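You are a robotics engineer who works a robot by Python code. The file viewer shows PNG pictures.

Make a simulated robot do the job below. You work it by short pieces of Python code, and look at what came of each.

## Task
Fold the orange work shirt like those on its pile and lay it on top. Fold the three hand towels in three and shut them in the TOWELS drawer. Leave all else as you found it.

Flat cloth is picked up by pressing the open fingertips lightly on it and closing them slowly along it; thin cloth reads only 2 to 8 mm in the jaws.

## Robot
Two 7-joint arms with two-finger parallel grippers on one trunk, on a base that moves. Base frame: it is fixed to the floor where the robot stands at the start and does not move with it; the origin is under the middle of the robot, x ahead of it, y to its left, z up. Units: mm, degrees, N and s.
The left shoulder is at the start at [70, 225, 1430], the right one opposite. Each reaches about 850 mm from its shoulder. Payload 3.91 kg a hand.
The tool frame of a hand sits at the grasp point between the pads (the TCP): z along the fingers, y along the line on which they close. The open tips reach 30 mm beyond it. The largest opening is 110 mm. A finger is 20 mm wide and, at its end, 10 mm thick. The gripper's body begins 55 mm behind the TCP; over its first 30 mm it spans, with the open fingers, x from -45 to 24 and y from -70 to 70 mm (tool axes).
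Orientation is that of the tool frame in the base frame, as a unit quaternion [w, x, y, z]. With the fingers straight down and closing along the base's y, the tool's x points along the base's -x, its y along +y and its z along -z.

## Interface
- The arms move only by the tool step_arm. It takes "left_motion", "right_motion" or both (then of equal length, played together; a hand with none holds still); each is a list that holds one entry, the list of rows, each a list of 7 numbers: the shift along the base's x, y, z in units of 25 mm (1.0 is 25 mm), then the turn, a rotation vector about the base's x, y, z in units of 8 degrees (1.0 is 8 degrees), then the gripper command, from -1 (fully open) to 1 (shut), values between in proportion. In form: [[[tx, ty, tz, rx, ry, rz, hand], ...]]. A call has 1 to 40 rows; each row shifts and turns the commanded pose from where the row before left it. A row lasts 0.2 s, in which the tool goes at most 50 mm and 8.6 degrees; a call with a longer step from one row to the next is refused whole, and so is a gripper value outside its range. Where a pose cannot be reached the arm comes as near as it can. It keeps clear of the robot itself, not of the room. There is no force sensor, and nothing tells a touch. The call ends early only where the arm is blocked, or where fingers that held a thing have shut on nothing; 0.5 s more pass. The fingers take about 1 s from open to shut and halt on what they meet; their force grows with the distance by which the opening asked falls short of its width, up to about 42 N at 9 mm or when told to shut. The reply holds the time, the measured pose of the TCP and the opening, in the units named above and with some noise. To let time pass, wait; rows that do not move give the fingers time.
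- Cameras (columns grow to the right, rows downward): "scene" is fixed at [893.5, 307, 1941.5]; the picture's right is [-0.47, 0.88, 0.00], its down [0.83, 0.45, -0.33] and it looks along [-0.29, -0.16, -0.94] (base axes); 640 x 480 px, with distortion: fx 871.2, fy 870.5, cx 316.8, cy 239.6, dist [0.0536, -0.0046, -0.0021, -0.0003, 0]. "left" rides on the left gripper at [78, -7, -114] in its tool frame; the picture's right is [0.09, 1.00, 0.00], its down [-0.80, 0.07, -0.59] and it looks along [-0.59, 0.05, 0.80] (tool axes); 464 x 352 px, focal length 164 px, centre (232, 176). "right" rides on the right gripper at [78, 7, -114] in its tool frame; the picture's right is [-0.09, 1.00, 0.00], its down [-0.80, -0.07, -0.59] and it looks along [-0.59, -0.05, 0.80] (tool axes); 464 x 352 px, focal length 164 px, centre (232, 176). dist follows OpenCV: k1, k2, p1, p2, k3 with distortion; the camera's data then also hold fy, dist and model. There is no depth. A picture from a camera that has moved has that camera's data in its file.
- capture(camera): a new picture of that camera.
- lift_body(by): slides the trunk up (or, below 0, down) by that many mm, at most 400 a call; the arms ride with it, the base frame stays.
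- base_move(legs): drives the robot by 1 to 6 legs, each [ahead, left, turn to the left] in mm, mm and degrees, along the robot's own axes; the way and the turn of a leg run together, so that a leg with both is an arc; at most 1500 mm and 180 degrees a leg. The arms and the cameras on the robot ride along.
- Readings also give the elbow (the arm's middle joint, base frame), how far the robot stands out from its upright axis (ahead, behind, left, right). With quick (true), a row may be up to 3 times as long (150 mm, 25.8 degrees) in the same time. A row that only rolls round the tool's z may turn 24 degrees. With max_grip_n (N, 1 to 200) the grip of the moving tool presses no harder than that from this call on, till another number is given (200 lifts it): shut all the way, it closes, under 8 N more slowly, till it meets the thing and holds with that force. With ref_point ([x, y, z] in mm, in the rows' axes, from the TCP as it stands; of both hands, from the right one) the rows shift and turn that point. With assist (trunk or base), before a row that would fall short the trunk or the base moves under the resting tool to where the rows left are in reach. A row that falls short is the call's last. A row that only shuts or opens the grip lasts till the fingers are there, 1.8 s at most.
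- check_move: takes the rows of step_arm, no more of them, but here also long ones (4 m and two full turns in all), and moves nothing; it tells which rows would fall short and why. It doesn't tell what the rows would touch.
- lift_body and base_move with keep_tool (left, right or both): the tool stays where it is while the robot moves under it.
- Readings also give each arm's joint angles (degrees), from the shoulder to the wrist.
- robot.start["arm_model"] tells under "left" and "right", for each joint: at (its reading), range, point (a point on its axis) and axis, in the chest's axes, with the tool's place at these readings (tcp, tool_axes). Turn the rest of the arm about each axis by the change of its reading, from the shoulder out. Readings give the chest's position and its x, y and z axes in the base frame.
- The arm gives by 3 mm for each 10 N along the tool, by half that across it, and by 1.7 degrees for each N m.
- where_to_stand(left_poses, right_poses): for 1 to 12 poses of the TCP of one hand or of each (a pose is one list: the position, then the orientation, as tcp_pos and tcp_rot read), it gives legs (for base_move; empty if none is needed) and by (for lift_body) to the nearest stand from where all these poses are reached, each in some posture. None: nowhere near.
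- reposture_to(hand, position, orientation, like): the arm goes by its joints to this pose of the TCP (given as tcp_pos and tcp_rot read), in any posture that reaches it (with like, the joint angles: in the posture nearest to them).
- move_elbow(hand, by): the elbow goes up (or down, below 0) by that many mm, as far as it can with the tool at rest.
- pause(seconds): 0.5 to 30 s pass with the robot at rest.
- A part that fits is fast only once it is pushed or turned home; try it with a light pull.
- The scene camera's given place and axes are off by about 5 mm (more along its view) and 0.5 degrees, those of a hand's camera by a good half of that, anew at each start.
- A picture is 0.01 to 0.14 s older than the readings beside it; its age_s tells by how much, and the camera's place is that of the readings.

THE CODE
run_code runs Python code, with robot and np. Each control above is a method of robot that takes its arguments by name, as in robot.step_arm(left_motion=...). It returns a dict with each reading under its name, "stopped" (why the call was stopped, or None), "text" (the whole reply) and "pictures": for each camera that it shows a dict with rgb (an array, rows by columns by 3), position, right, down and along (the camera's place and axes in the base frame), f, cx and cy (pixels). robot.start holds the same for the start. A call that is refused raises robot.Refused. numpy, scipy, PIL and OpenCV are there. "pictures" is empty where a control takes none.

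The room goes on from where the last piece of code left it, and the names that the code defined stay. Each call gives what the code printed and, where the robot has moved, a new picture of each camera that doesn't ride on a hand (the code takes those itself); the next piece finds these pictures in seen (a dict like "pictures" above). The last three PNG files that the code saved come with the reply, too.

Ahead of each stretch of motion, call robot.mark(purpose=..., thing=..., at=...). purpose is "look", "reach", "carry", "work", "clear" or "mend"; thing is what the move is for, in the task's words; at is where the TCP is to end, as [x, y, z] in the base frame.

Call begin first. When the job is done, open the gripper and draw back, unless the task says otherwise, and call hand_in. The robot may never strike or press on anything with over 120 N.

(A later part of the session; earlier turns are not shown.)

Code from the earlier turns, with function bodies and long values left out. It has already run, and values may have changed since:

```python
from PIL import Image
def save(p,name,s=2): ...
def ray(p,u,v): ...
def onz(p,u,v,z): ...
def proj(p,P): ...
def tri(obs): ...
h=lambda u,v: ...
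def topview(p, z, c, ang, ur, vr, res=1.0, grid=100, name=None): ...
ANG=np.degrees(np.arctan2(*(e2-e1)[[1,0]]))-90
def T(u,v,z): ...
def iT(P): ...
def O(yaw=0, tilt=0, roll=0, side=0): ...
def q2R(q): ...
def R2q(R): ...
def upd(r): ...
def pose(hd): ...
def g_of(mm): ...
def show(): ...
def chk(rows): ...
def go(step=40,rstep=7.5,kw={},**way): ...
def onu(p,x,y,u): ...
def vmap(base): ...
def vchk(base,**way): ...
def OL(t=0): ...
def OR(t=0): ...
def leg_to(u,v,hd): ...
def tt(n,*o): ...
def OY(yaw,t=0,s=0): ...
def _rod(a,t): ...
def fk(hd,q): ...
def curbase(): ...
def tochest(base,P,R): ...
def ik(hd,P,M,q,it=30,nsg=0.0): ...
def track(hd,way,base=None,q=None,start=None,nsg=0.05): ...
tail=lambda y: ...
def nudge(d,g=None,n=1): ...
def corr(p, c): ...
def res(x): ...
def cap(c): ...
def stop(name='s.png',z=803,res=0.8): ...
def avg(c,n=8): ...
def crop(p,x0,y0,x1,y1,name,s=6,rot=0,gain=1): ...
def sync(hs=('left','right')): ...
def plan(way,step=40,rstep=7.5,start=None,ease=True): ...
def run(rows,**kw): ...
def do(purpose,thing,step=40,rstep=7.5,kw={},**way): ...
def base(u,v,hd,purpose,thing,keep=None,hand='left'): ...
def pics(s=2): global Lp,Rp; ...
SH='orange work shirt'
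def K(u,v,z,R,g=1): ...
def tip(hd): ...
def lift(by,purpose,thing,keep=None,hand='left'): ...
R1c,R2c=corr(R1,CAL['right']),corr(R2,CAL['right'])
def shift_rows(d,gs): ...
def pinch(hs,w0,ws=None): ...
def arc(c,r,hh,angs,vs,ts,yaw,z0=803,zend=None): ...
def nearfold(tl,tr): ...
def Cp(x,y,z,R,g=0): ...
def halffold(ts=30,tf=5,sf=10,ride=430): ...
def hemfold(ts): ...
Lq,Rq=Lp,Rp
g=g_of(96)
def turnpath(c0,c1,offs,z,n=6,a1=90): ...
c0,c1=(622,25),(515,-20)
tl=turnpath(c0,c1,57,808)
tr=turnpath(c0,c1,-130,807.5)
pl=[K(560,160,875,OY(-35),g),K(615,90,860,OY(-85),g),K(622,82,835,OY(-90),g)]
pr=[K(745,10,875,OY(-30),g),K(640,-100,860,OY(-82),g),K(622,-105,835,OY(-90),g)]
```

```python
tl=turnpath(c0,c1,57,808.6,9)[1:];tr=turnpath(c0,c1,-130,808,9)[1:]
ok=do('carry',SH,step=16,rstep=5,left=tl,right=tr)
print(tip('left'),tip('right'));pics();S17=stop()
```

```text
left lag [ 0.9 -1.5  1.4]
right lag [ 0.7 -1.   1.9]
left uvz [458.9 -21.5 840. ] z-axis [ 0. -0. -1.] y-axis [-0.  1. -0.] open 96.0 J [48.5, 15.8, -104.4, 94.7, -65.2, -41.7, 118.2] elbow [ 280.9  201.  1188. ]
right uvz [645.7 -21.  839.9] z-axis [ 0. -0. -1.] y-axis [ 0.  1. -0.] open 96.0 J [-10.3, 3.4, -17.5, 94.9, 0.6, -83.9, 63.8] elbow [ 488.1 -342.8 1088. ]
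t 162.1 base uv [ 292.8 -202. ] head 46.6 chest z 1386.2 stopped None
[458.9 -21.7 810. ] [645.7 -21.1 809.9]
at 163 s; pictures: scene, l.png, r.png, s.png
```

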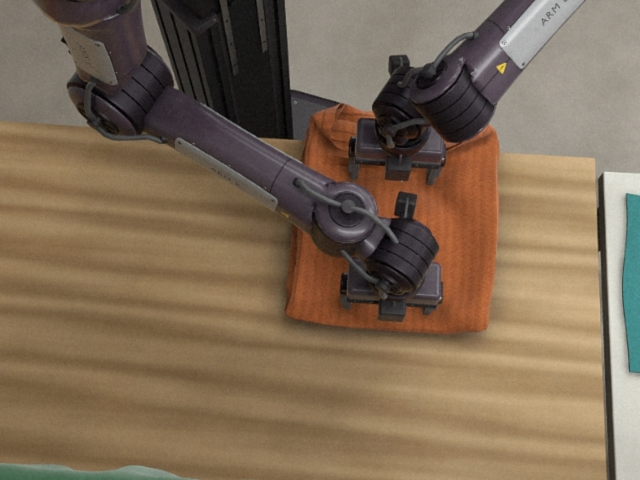

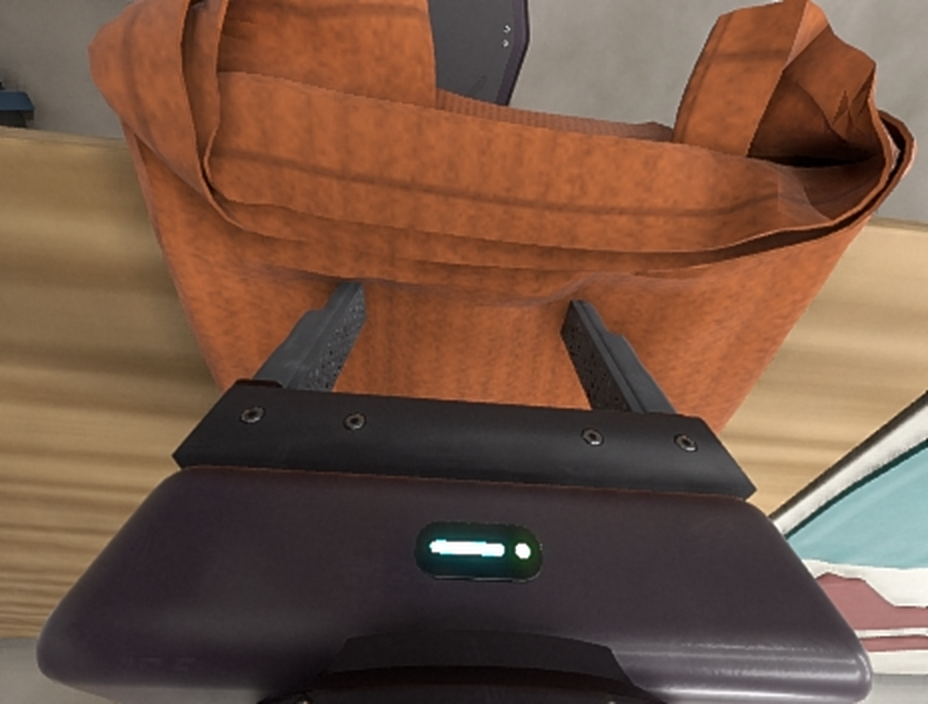

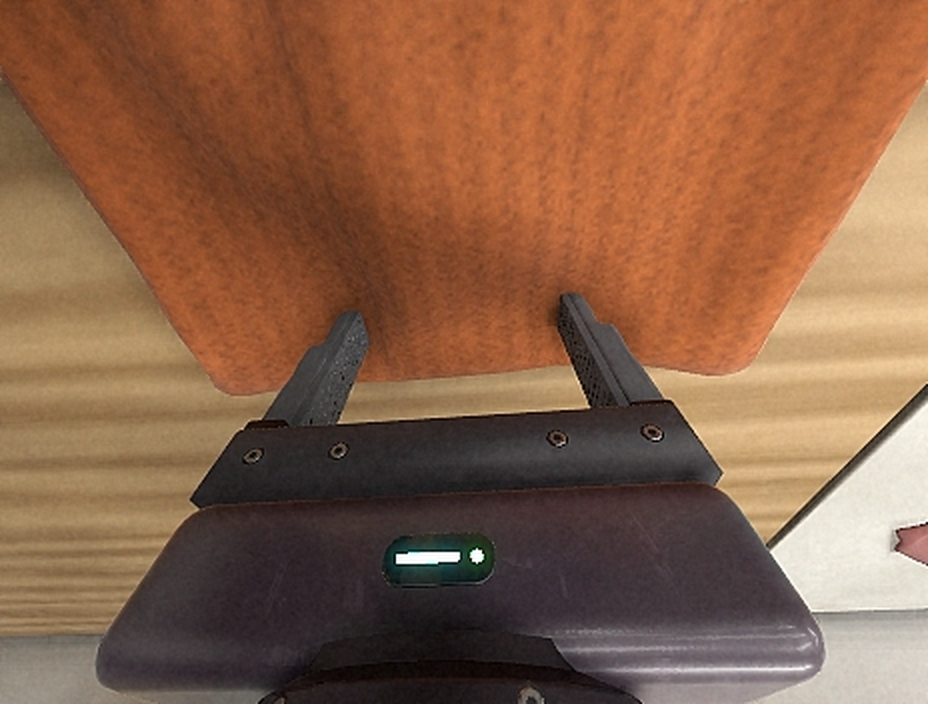

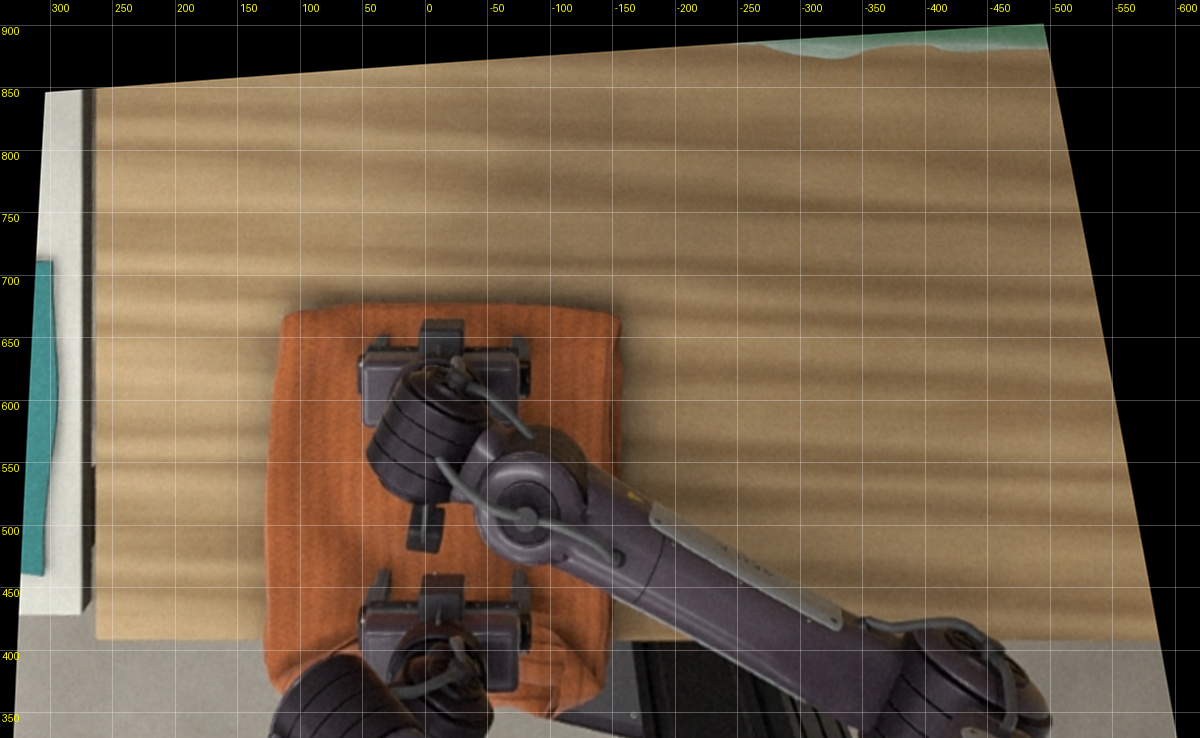

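```python
g=g_of(96)
ok=do('work',SH,step=14,left=[K(452,-20,817,OY(0),g),K(400,-20,817,OY(0),g),K(352,-20,813,OY(0),g),K(335,-10,860,OY(0),g)])
pics();S17=stop()
```

```text
right lag [ 0.3 -1.3  2. ]
left uvz [335.5 -10.1 890.5] z-axis [ 0. -0. -1.] y-axis [ 0.  1. -0.] open 96.0 J [49.0, 35.6, -109.5, 121.5, -66.9, -50.8, 124.4] elbow [ 191.5  245.9 1213. ]
right uvz [645.3 -21.3 840. ] z-axis [ 0. -0. -1.] y-axis [-0.  1. -0.] open 96.0 J [-10.3, 3.4, -17.4, 95.1, 0.4, -84.1, 63.5] elbow [ 488.1 -342.8 1087. ]
t 165.6 base uv [ 292.8 -202. ] head 46.6 chest z 1385.4 stopped None
at 166 s; pictures: scene, l.png, r.png, s.png
```

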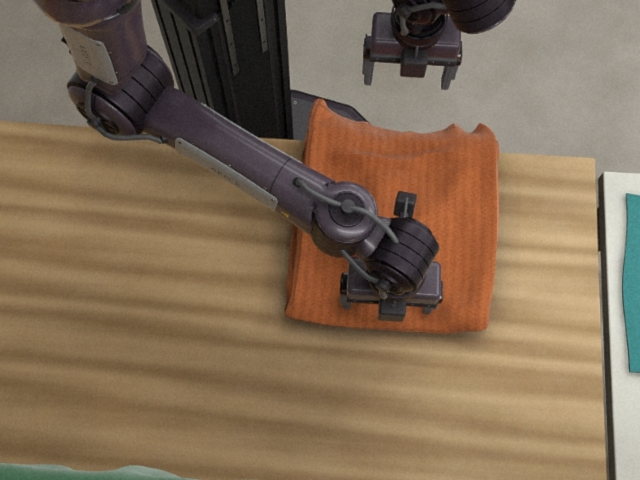

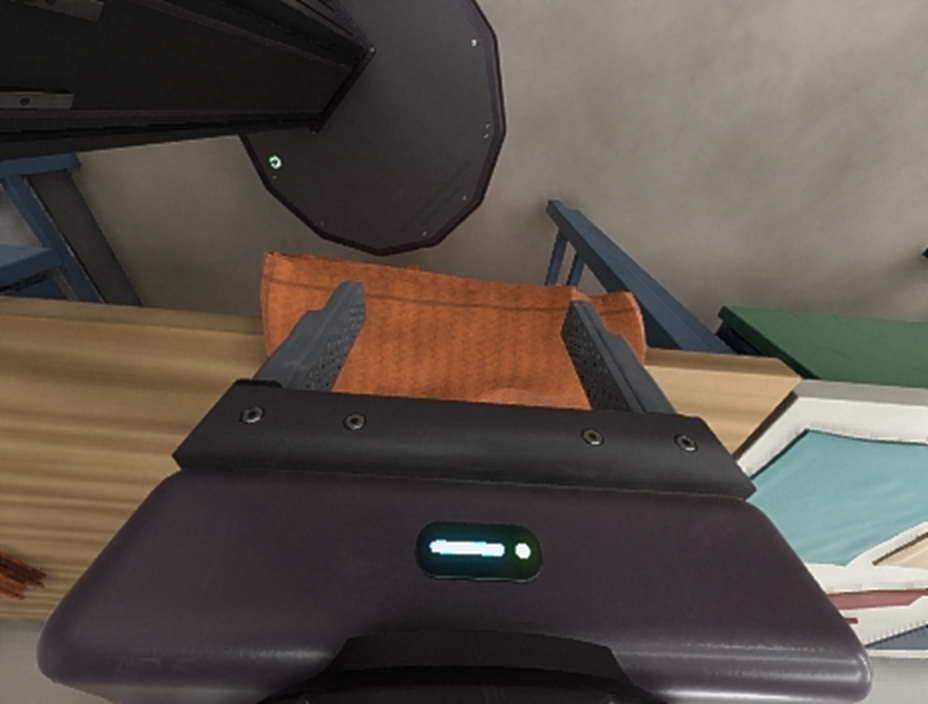

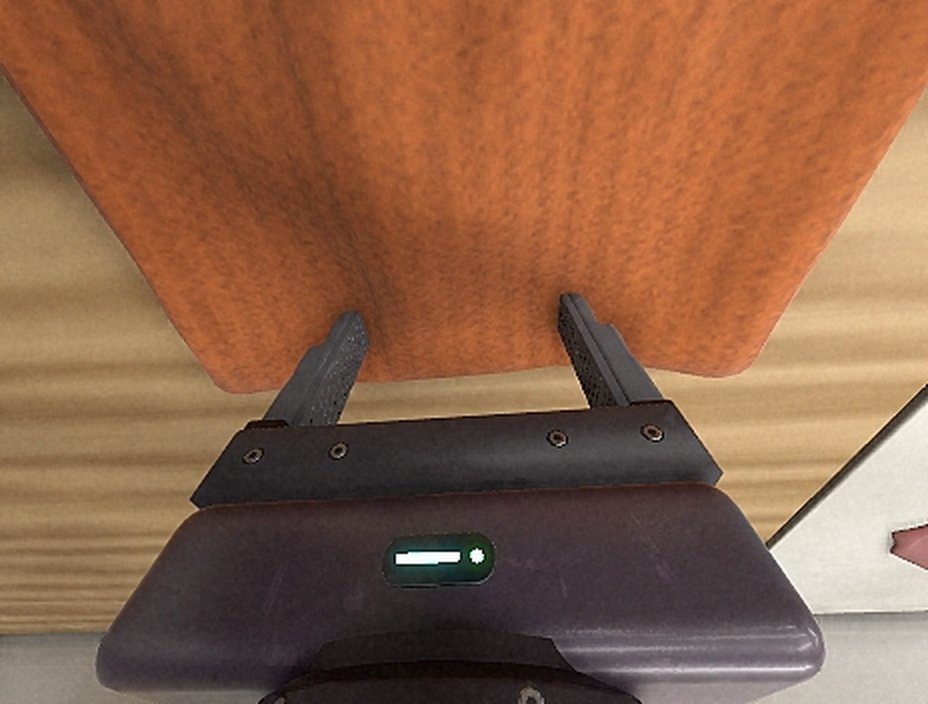

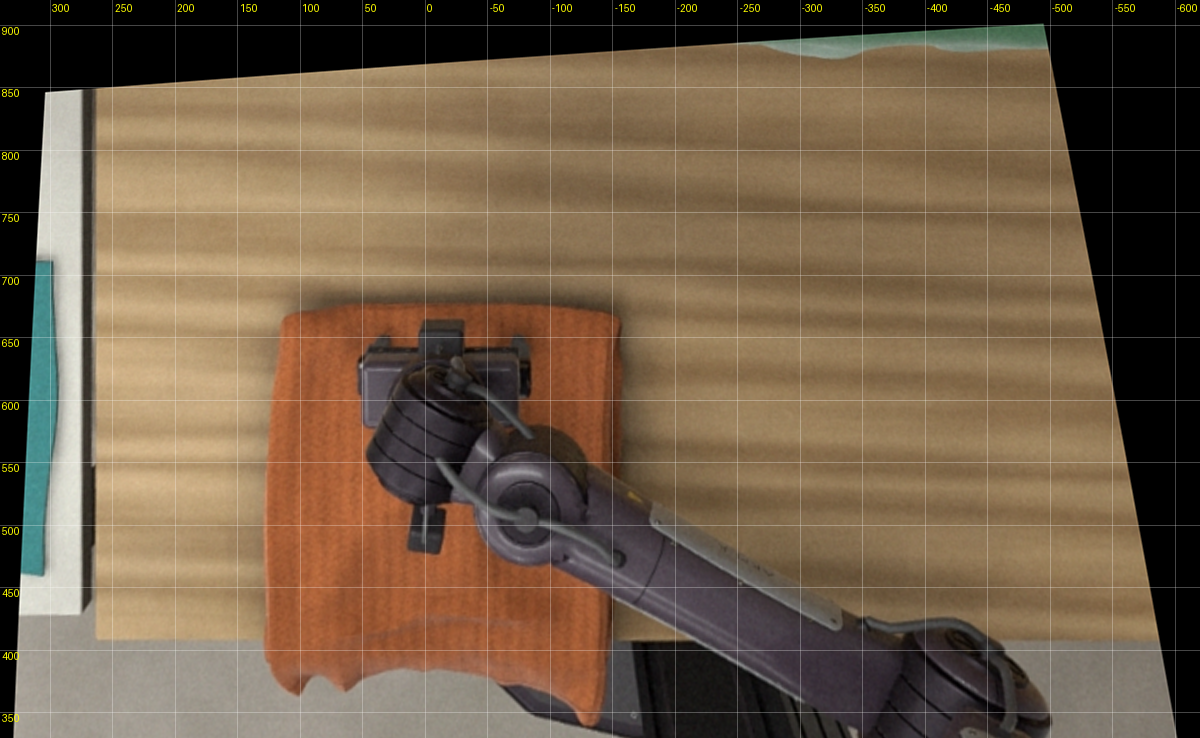

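```python
g=g_of(100)
ok=do('clear',SH,step=30,left=[K(345,10,868,OY(-5),g),K(400,80,885,OY(-15,10),g)],right=[K(645,-20,845,OY(0),g),K(625,-40,885,OY(30,10),g)])
if ok:
    base(-160,-10,0,'reach',SH);pics();S17=stop()
    b0=curbase()
    for cz in(1300,1260):
        wl=[K(260,102,800,OY(-75,55),g),K(300,102,775,OY(-90,100),g),K(395,102,775,OY(-90,100),g),K(450,102,950,OY(-90,70)),K(480,102,1190,OY(-90,45))]
        wr=[K(260,-122,800,OY(60,55),g),K(300,-122,775,OY(90,100),g),K(395,-122,775,OY(90,100),g),K(450,-122,950,OY(90,70)),K(480,-122,1190,OY(90,45))]
        vchk((b0[0],b0[1],b0[2],cz),left=wl,right=wr)
```

```text
left uvz [395.3  79.8 915.7] z-axis [ 0.17 -0.   -0.99] y-axis [0.25 0.97 0.04] open 100.0 J [59.9, 48.6, -108.1, 122.3, -51.1, -40.8, 88.5] elbow [ 147.7  277.8 1274. ]
right uvz [621.  -39.7 915. ] z-axis [ 0.17  0.   -0.99] y-axis [-0.49  0.87 -0.08] open 100.0 J [-11.7, 18.4, -30.3, 113.4, -7.4, -92.1, 57.8] elbow [ 536.3 -398.7 1101. ]
t 168.1 base uv [ 292.8 -202. ] head 46.6 chest z 1386.1 stopped None
left uvz [121.9 107.8 915.1] z-axis [ 0.12 -0.13 -0.98] y-axis [0.88 0.48 0.04] open 100.0 J [59.8, 48.9, -108.3, 122.4, -50.2, -41.1, 87.7] elbow [  93.7  425.2 1274. ]
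right uvz [ 188.5 -138.9  914.1] z-axis [ 0.12 -0.12 -0.99] y-axis [ 0.3   0.95 -0.08] open 100.0 J [-11.7, 18.4, -30.3, 113.4, -7.3, -92.0, 57.8] elbow [-131.7 -322.4 1101. ]
t 171.2 base uv [-160.5  -13.8] head -0.4 chest z 1386.1 stopped None
(np.float64(-160.5), np.float64(-13.8), np.float64(-0.35485778928750733), 1300) right hand would fall short: row 3 (row 3: the arm would meet the robot's body; short by 9.0 mm and 0.0 degrees; another posture of the arm reaches the last pose; with assist the robot looks for a place from which the rows are in reach)
(np.float64(-160.5), np.float64(-13.8), np.float64(-0.35485778928750733), 1260) right hand would fall short: row 2, 3, 4, 5 (row 2: joint 3, 6 at its end (1 is at the shoulder); short by 8.0 mm and 9.0 degrees; another posture of the arm reaches the last pose; with assist the robot looks for a place from which the rows are in reach)
at 171 s; pictures: scene, l.png, r.png, s.png
```

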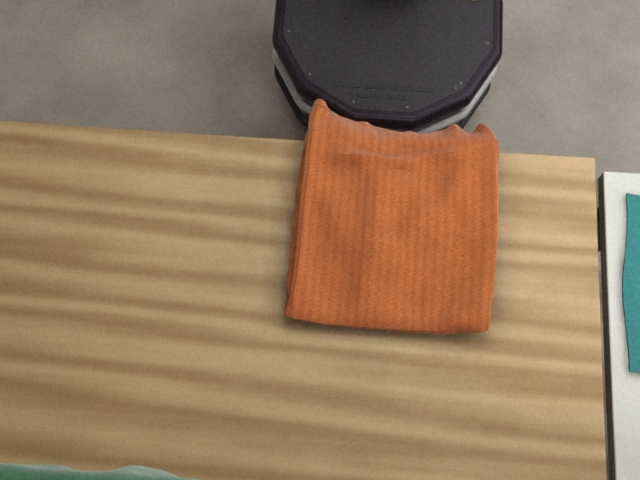

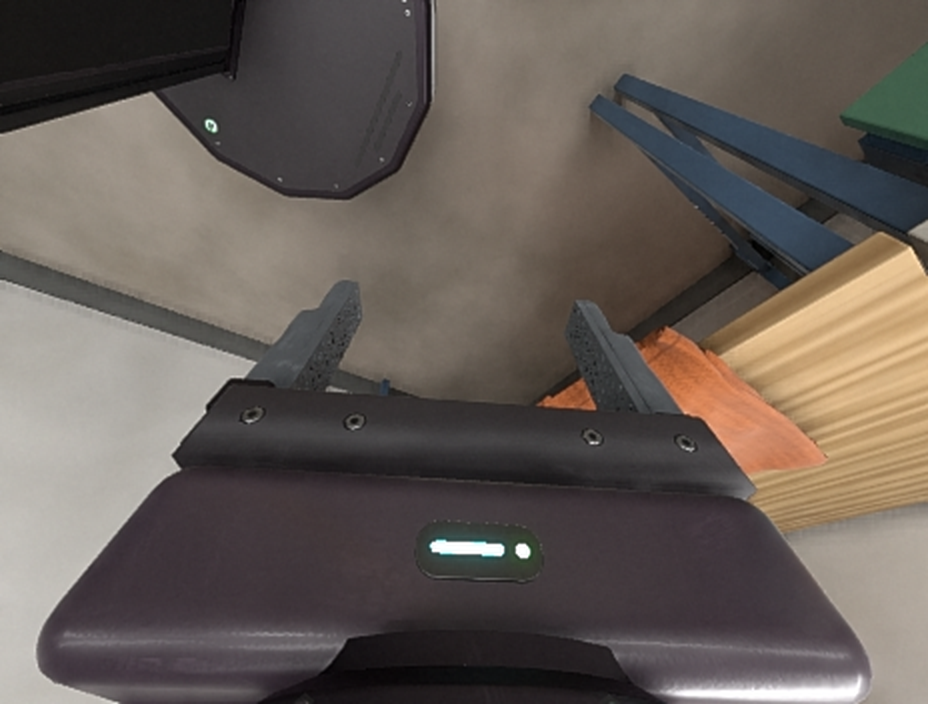

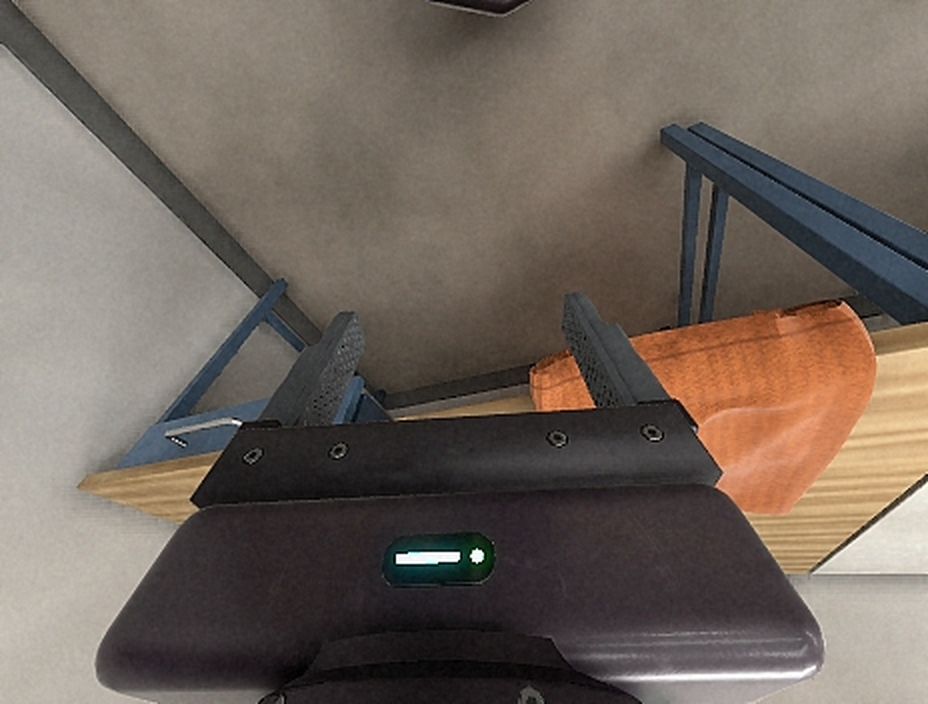

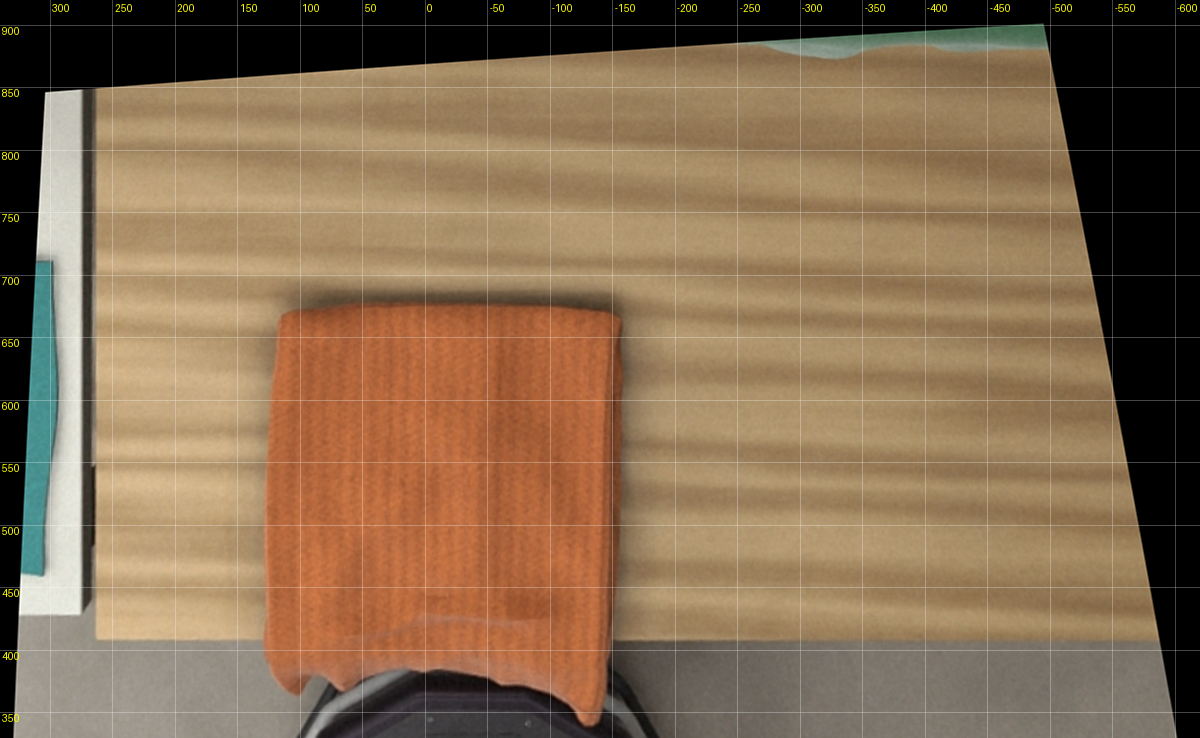

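```python
lift(-80,'reach',SH)
wl=[K(235,102,790,OY(-75,55),g),K(290,102,775,OY(-90,95),g)]
wr=[K(245,-130,790,OY(60,55),g),K(290,-122,775,OY(90,95),g)]
ok=do('reach',SH,step=35,left=wl,right=wr)
if ok: pics()
```

```text
left uvz [121.  109.7 836.3] z-axis [ 0.12 -0.13 -0.98] y-axis [0.88 0.48 0.04] open 100.0 J [59.9, 49.1, -108.1, 122.6, -50.5, -41.0, 87.8] elbow [  93.2  426.5 1195. ]
right uvz [ 186.7 -137.7  835.3] z-axis [ 0.12 -0.12 -0.99] y-axis [ 0.3   0.95 -0.08] open 100.0 J [-11.8, 18.5, -30.4, 113.6, -6.7, -92.2, 57.3] elbow [-131.7 -322.4 1021. ]
t 172.8 base uv [-160.7  -13.6] head -0.3 chest z 1305.6 stopped None
left uvz [260.1 101.2 771.8] z-axis [ 1.   -0.    0.09] y-axis [-0.09 -0.    1.  ] open 100.0 J [5.3, 4.5, -78.9, 35.0, 83.4, 8.8, -31.3] elbow [ -56.3  217.6 1008. ]
right uvz [ 260.  -122.4  771.7] z-axis [1.   0.   0.08] y-axis [ 0.08 -0.   -1.  ] open 100.0 J [6.2, 3.9, -81.7, 33.6, 84.0, 6.6, -30.3] elbow [ -54.8 -237.5 1008. ]
t 179.8 base uv [-160.7  -13.6] head -0.3 chest z 1306.5 stopped None
at 180 s; pictures: scene, l.png, r.png
```

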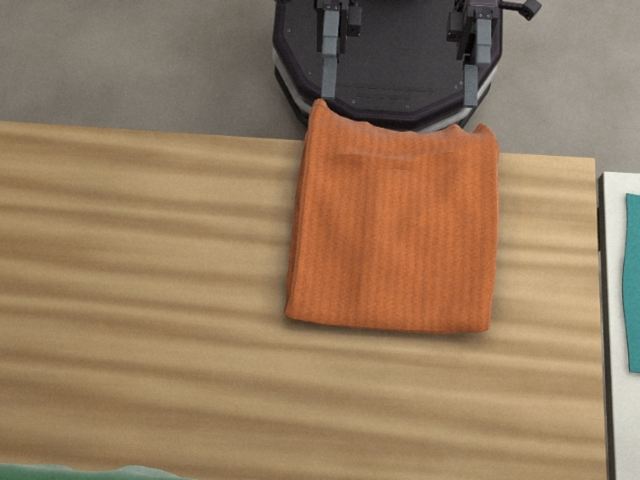

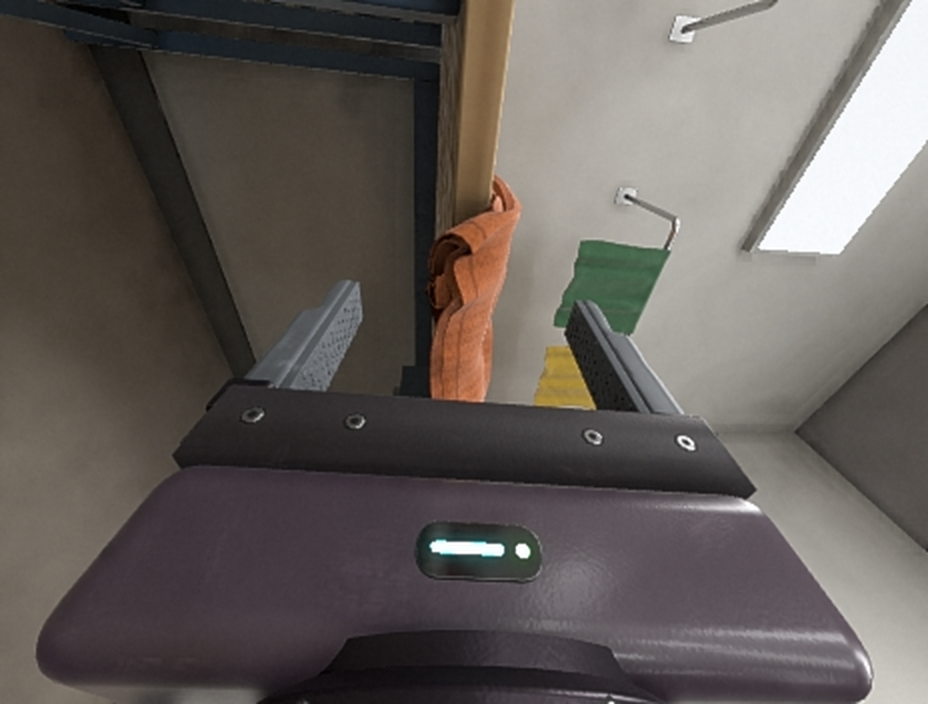

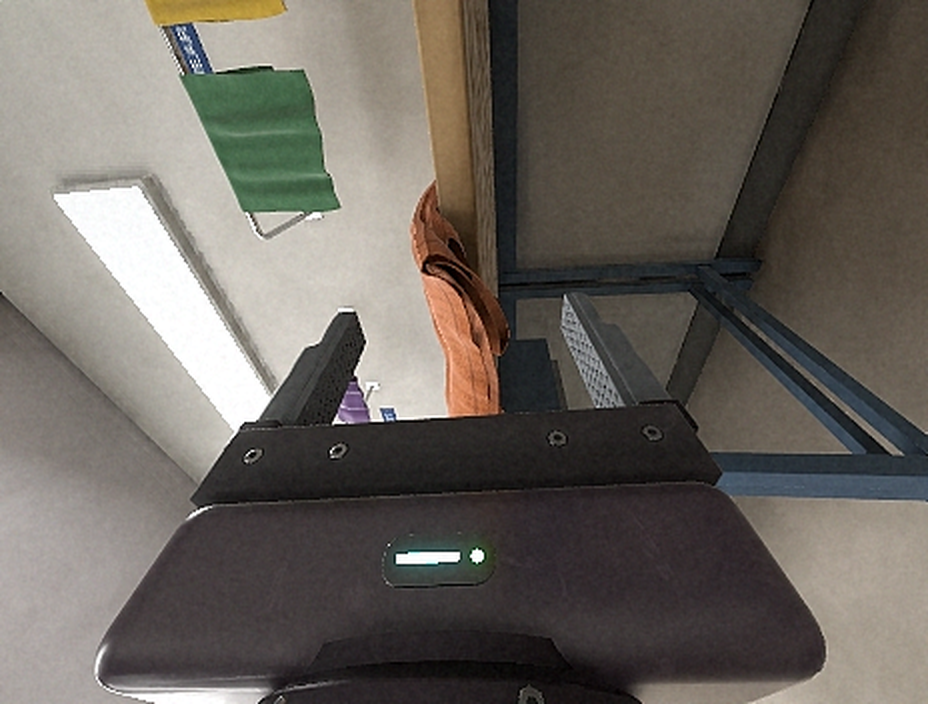

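```python
La,Ra=avg('left',6),avg('right',6)
crop(La,200,80,280,205,'l.png',8,90,1.5);crop(Ra,190,80,280,210,'r.png',8,-90,1.5)
A=Image.fromarray(Ra['rgb'][0:50,70:130]).resize((720,600),Image.BICUBIC).rotate(-90,expand=True)
B=Image.fromarray(Ra['rgb'][175:215,160:205]).resize((675,600),Image.BICUBIC).rotate(-90,expand=True)
C=Image.new('RGB',(1210,720));C.paste(A,(0,0));C.paste(B,(610,0));C.save('z.png')
def onv(p,x,y,v):
    o,d=ray(p,x,y);e=T(0,1,0);return iT(o+d*(v-o@e)/(d@e))
print('table edge top/bottom',onu(La,*h(508,50),408),onu(La,*h(463,50),408),onu(Ra,*h(419,50),408),onu(Ra,*h(462,50),408))
for u in(370,390):
    print(u,'L low',onu(La,*h(430,262),u),onu(La,*h(429,290),u),'R low',onu(Ra,*h(510,335),u),onu(Ra,*h(425,266),u),onu(Ra,*h(467,258),u))
```

```text
table edge top/bottom [408.  208.9 800.7] [408.  206.4 774.1] [ 408.  -234.6  797.8] [ 408.  -232.2  772.6]
370 L low [370.   91.3 757.5] [370.   69.9 757.3] R low [370.  -57.1 747. ] [ 370.  -118.   806.4] [ 370.  -122.   776.1]
390 L low [390.   83.5 757.7] [390.   60.1 757.4] R low [390.  -43.7 746.4] [ 390.  -110.1  811.3] [ 390.  -114.6  778.2]
at 180 s; pictures: l.png, r.png, z.png
```

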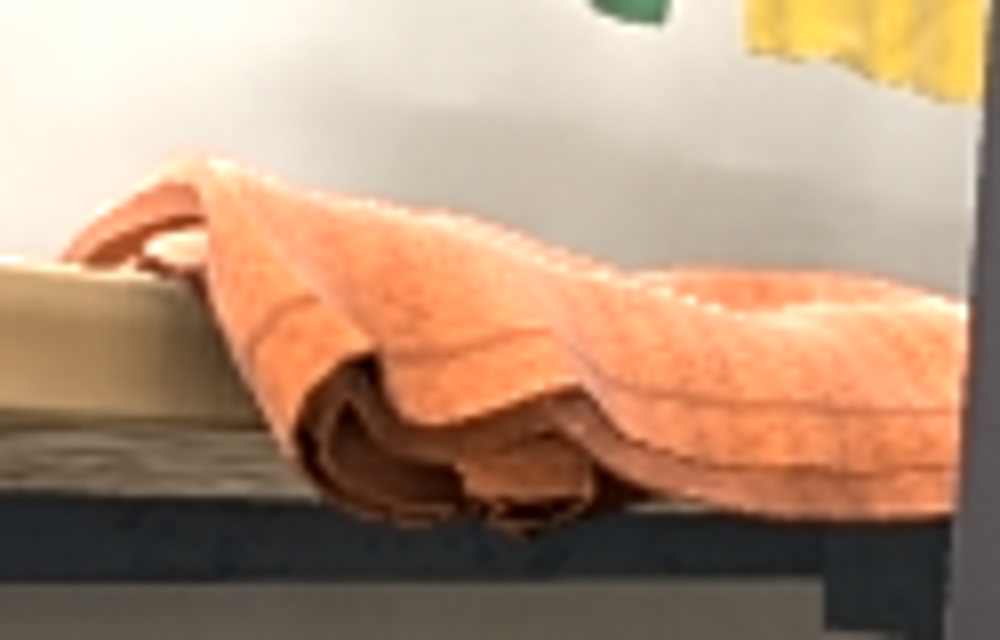

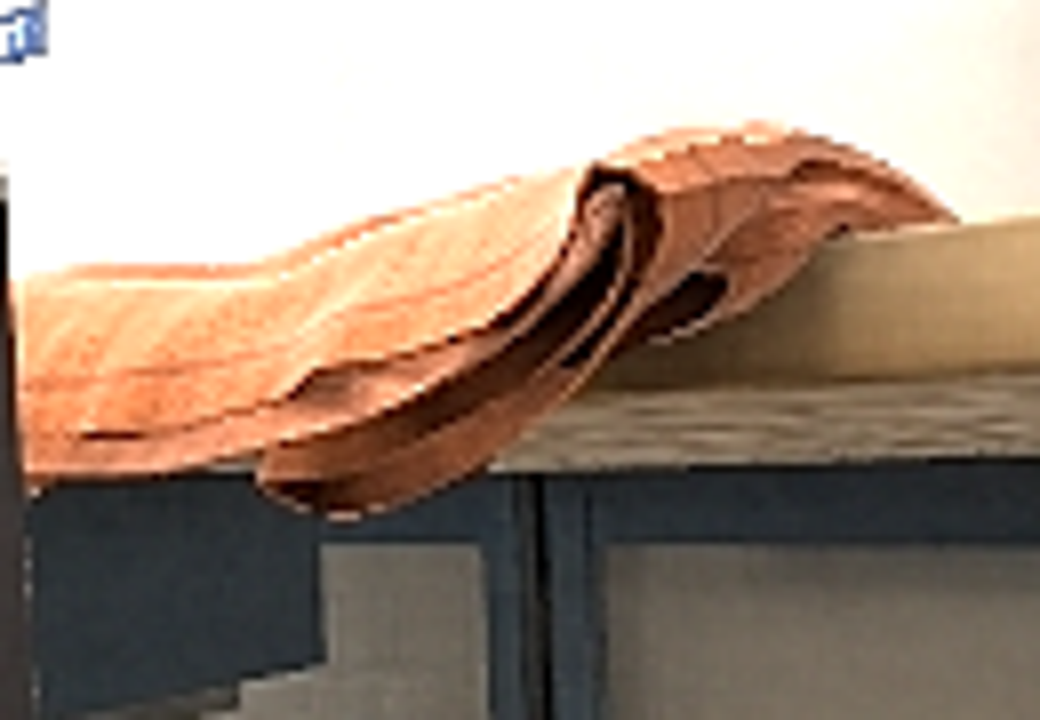

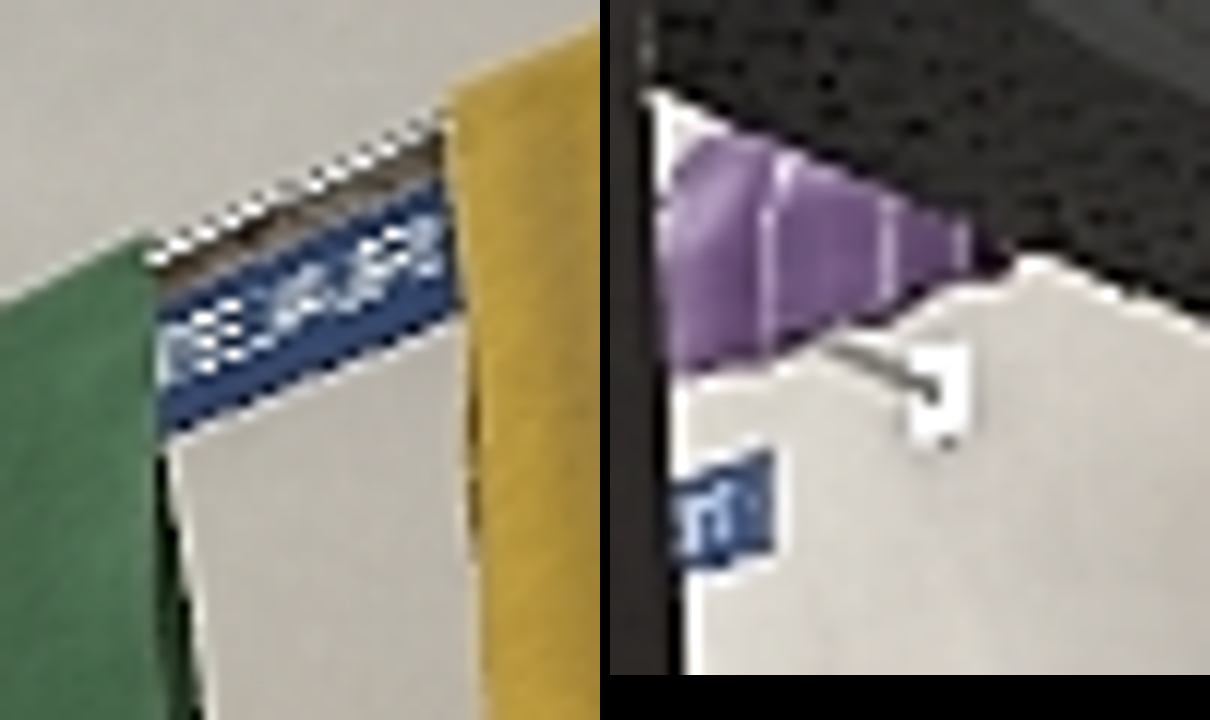

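```python
wl=[K(330,99,790,OY(-90,91),g),K(402,98,792,OY(-90,90),g)]
wr=[K(330,-121,793,OY(90,91),g),K(402,-120,795,OY(90,90),g)]
ok=do('reach',SH,step=25,left=wl,right=wr)
if ok: pics();print(tip('left'),tip('right'))
```

```text
left uvz [372.4  97.7 791.7] z-axis [1. 0. 0.] y-axis [-0. -0.  1.] open 100.0 J [12.4, 7.3, -66.9, 44.7, 64.1, 8.1, -41.7] elbow [ -15.7  232.1 1015. ]
right uvz [ 372.7 -120.1  794.1] z-axis [ 1. -0.  0.] y-axis [ 0.  0. -1.] open 100.0 J [13.0, 7.2, -68.2, 44.8, 64.4, 7.2, -41.6] elbow [ -15.2 -256.6 1015. ]
t 181.5 base uv [-160.7  -13.6] head -0.3 chest z 1305.9 stopped None
[402.4  97.7 791.7] [ 402.7 -120.1  794.1]
at 181 s; pictures: scene, l.png, r.png
```

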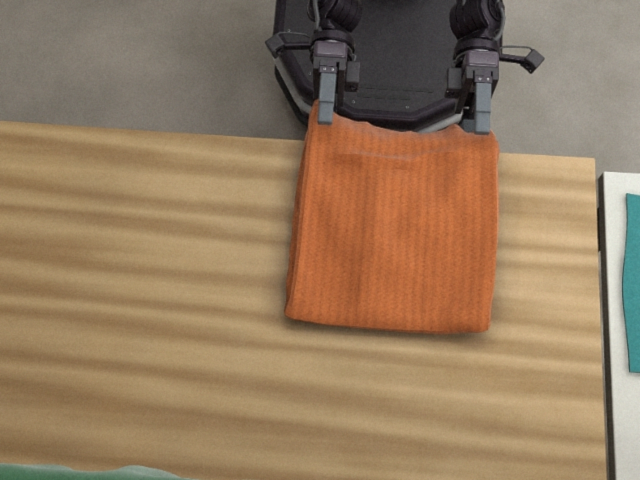

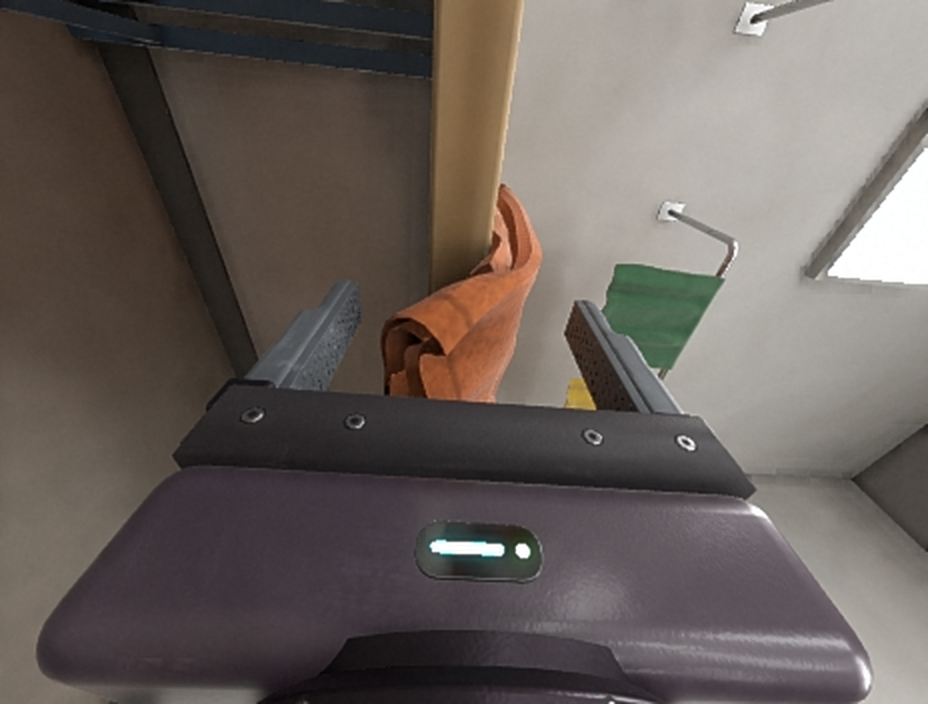

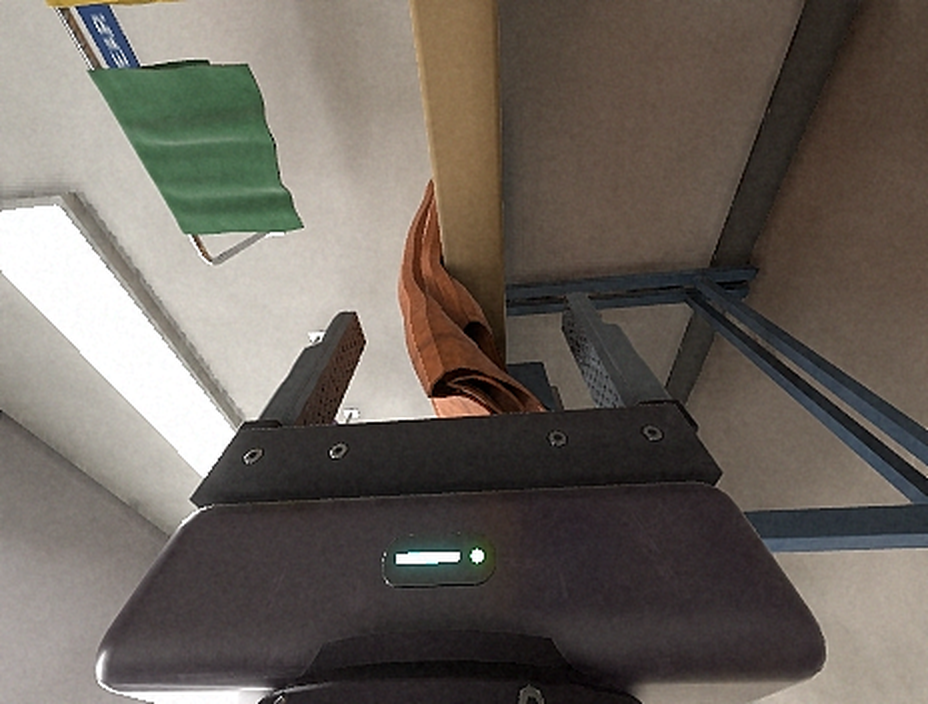

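```python
robot.mark(purpose='reach',thing=SH,at=T(372,98,806).tolist())
gs=[g_of(w) for w in(90,80,70,60,50,44)]
run({'left':shift_rows(T(0,0,14),gs),'right':shift_rows(T(0,0,11),gs)})
show();La,Ra=avg('left',4),avg('right',4)
crop(La,170,80,300,205,'l.png',8,90,1.5);crop(Ra,170,80,300,210,'r.png',8,-90,1.5)
```

```text
left lag [ 0.5 -1.  -1.8]
left uvz [372.5  97.  804.2] z-axis [1. 0. 0.] y-axis [-0.  0.  1.] open 44.2 J [12.0, 10.0, -67.7, 50.3, 64.1, 5.8, -44.0] elbow [ -18.   246.4 1016. ]
right uvz [ 372.2 -120.1  805.3] z-axis [ 1. -0. -0.] y-axis [-0. -0. -1.] open 44.6 J [12.6, 10.1, -69.0, 50.7, 64.1, 4.6, -44.0] elbow [ -17.7 -271.9 1016. ]
t 183.0 base uv [-160.7  -13.6] head -0.3 chest z 1305.9 stopped None
at 183 s; pictures: scene, l.png, r.png
```

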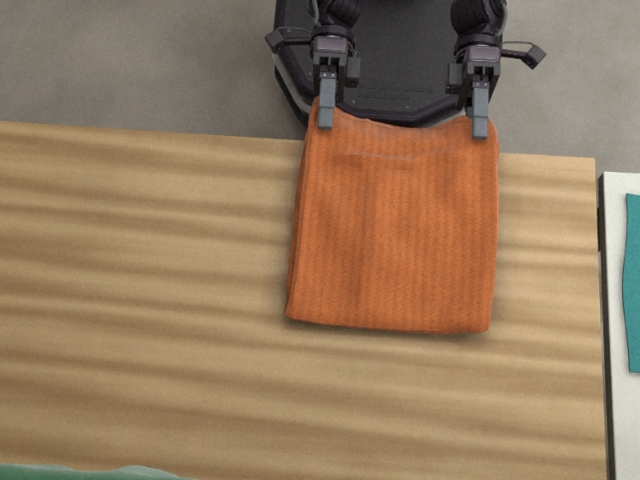

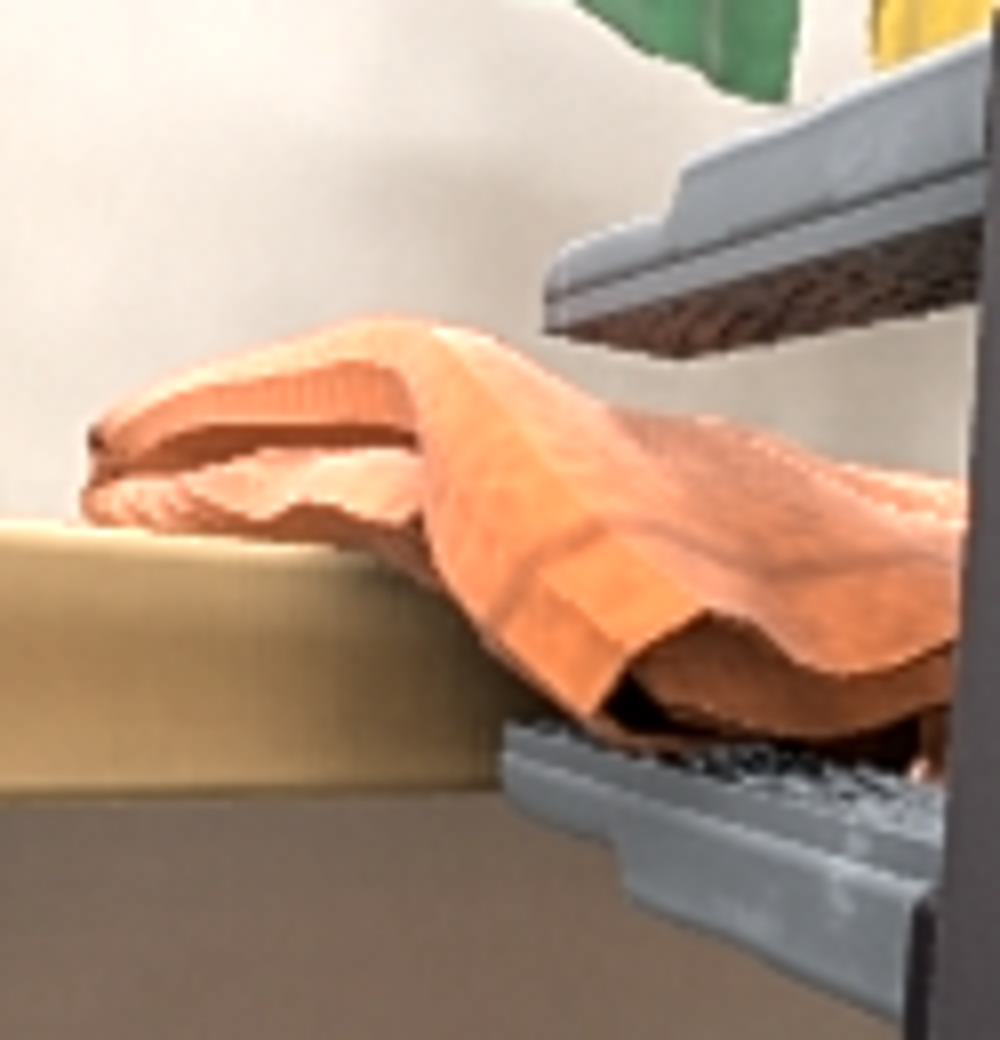

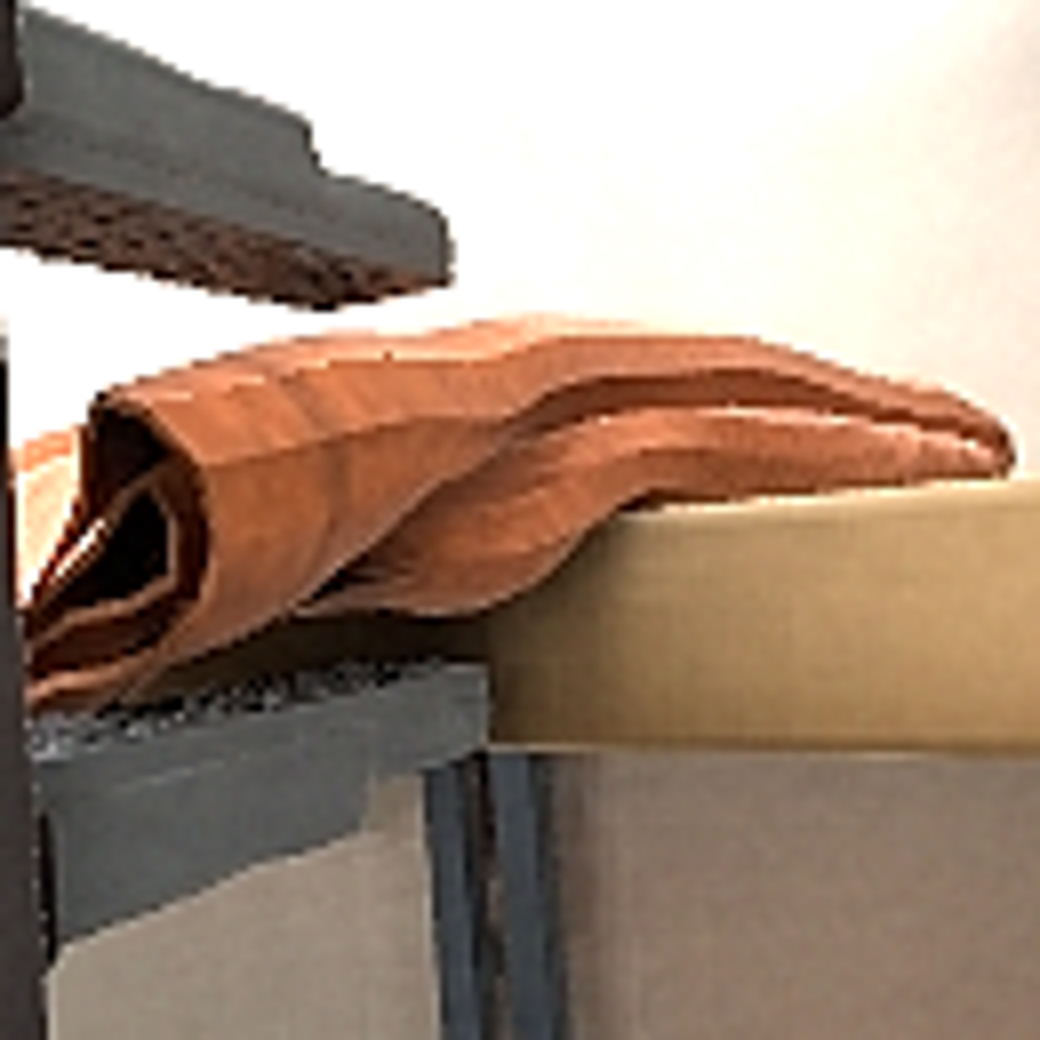

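```python
run({hd:[[0,0,0,0,0,0,g_of(28)],[0,0,0,0,0,0,1.]] for hd in('left','right')});show();pics()
tt('near left top',(R1c,256,81),(Lq,84,265))
tt('far right',(R1c,358,258),(R2c,247,190),(Rq,28,436))
tt('collar r',(R1c,383,251),(R2c,288,184),(Rq,122,433))
tt('collar l',(R1c,427,223),(R2c,357,150),(Rq,226,399))
tt('far left',(R1c,436,205),(R2c,372,122),(Rq,233,382))
tt('near left bottom',(R1c,273,69),(Lq,124,265))
topview(Lq,835,(0,0),ANG,(550,1050),(-1050,-550),.6,grid=50,name='z.png')
```

```text
left uvz [372.   97.7 804.9] z-axis [ 1.  0. -0.] y-axis [0. 0. 1.] open 6.3 J [11.9, 10.4, -67.8, 51.2, 63.9, 5.3, -44.3] elbow [ -18.1  248.6 1016. ]
right uvz [ 372.6 -120.2  804.7] z-axis [ 1. -0.  0.] y-axis [ 0.  0. -1.] open 6.9 J [12.7, 9.6, -68.8, 49.9, 64.2, 5.1, -43.6] elbow [ -17.4 -268.8 1016. ]
t 189.4 base uv [-160.7  -13.6] head -0.3 chest z 1305.9 stopped None
near left top [ 603.3 -686.6  823.2] [0.9, 0.9]
far right [ 925.1 -851.4  861. ] [4.0, 6.3, 4.5]
collar r [ 989.3 -833.5  811.6] [1.9, 1.3, 1.1]
collar l [ 974.6 -690.5  793.9] [5.2, 1.3, 6.1]
far left [ 912.2 -627.8  824.3] [2.4, 2.5, 1.8]
near left bottom [ 614.3 -673.7  800.3] [1.2, 1.2]
at 190 s; pictures: scene, l.png, r.png, z.png
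```

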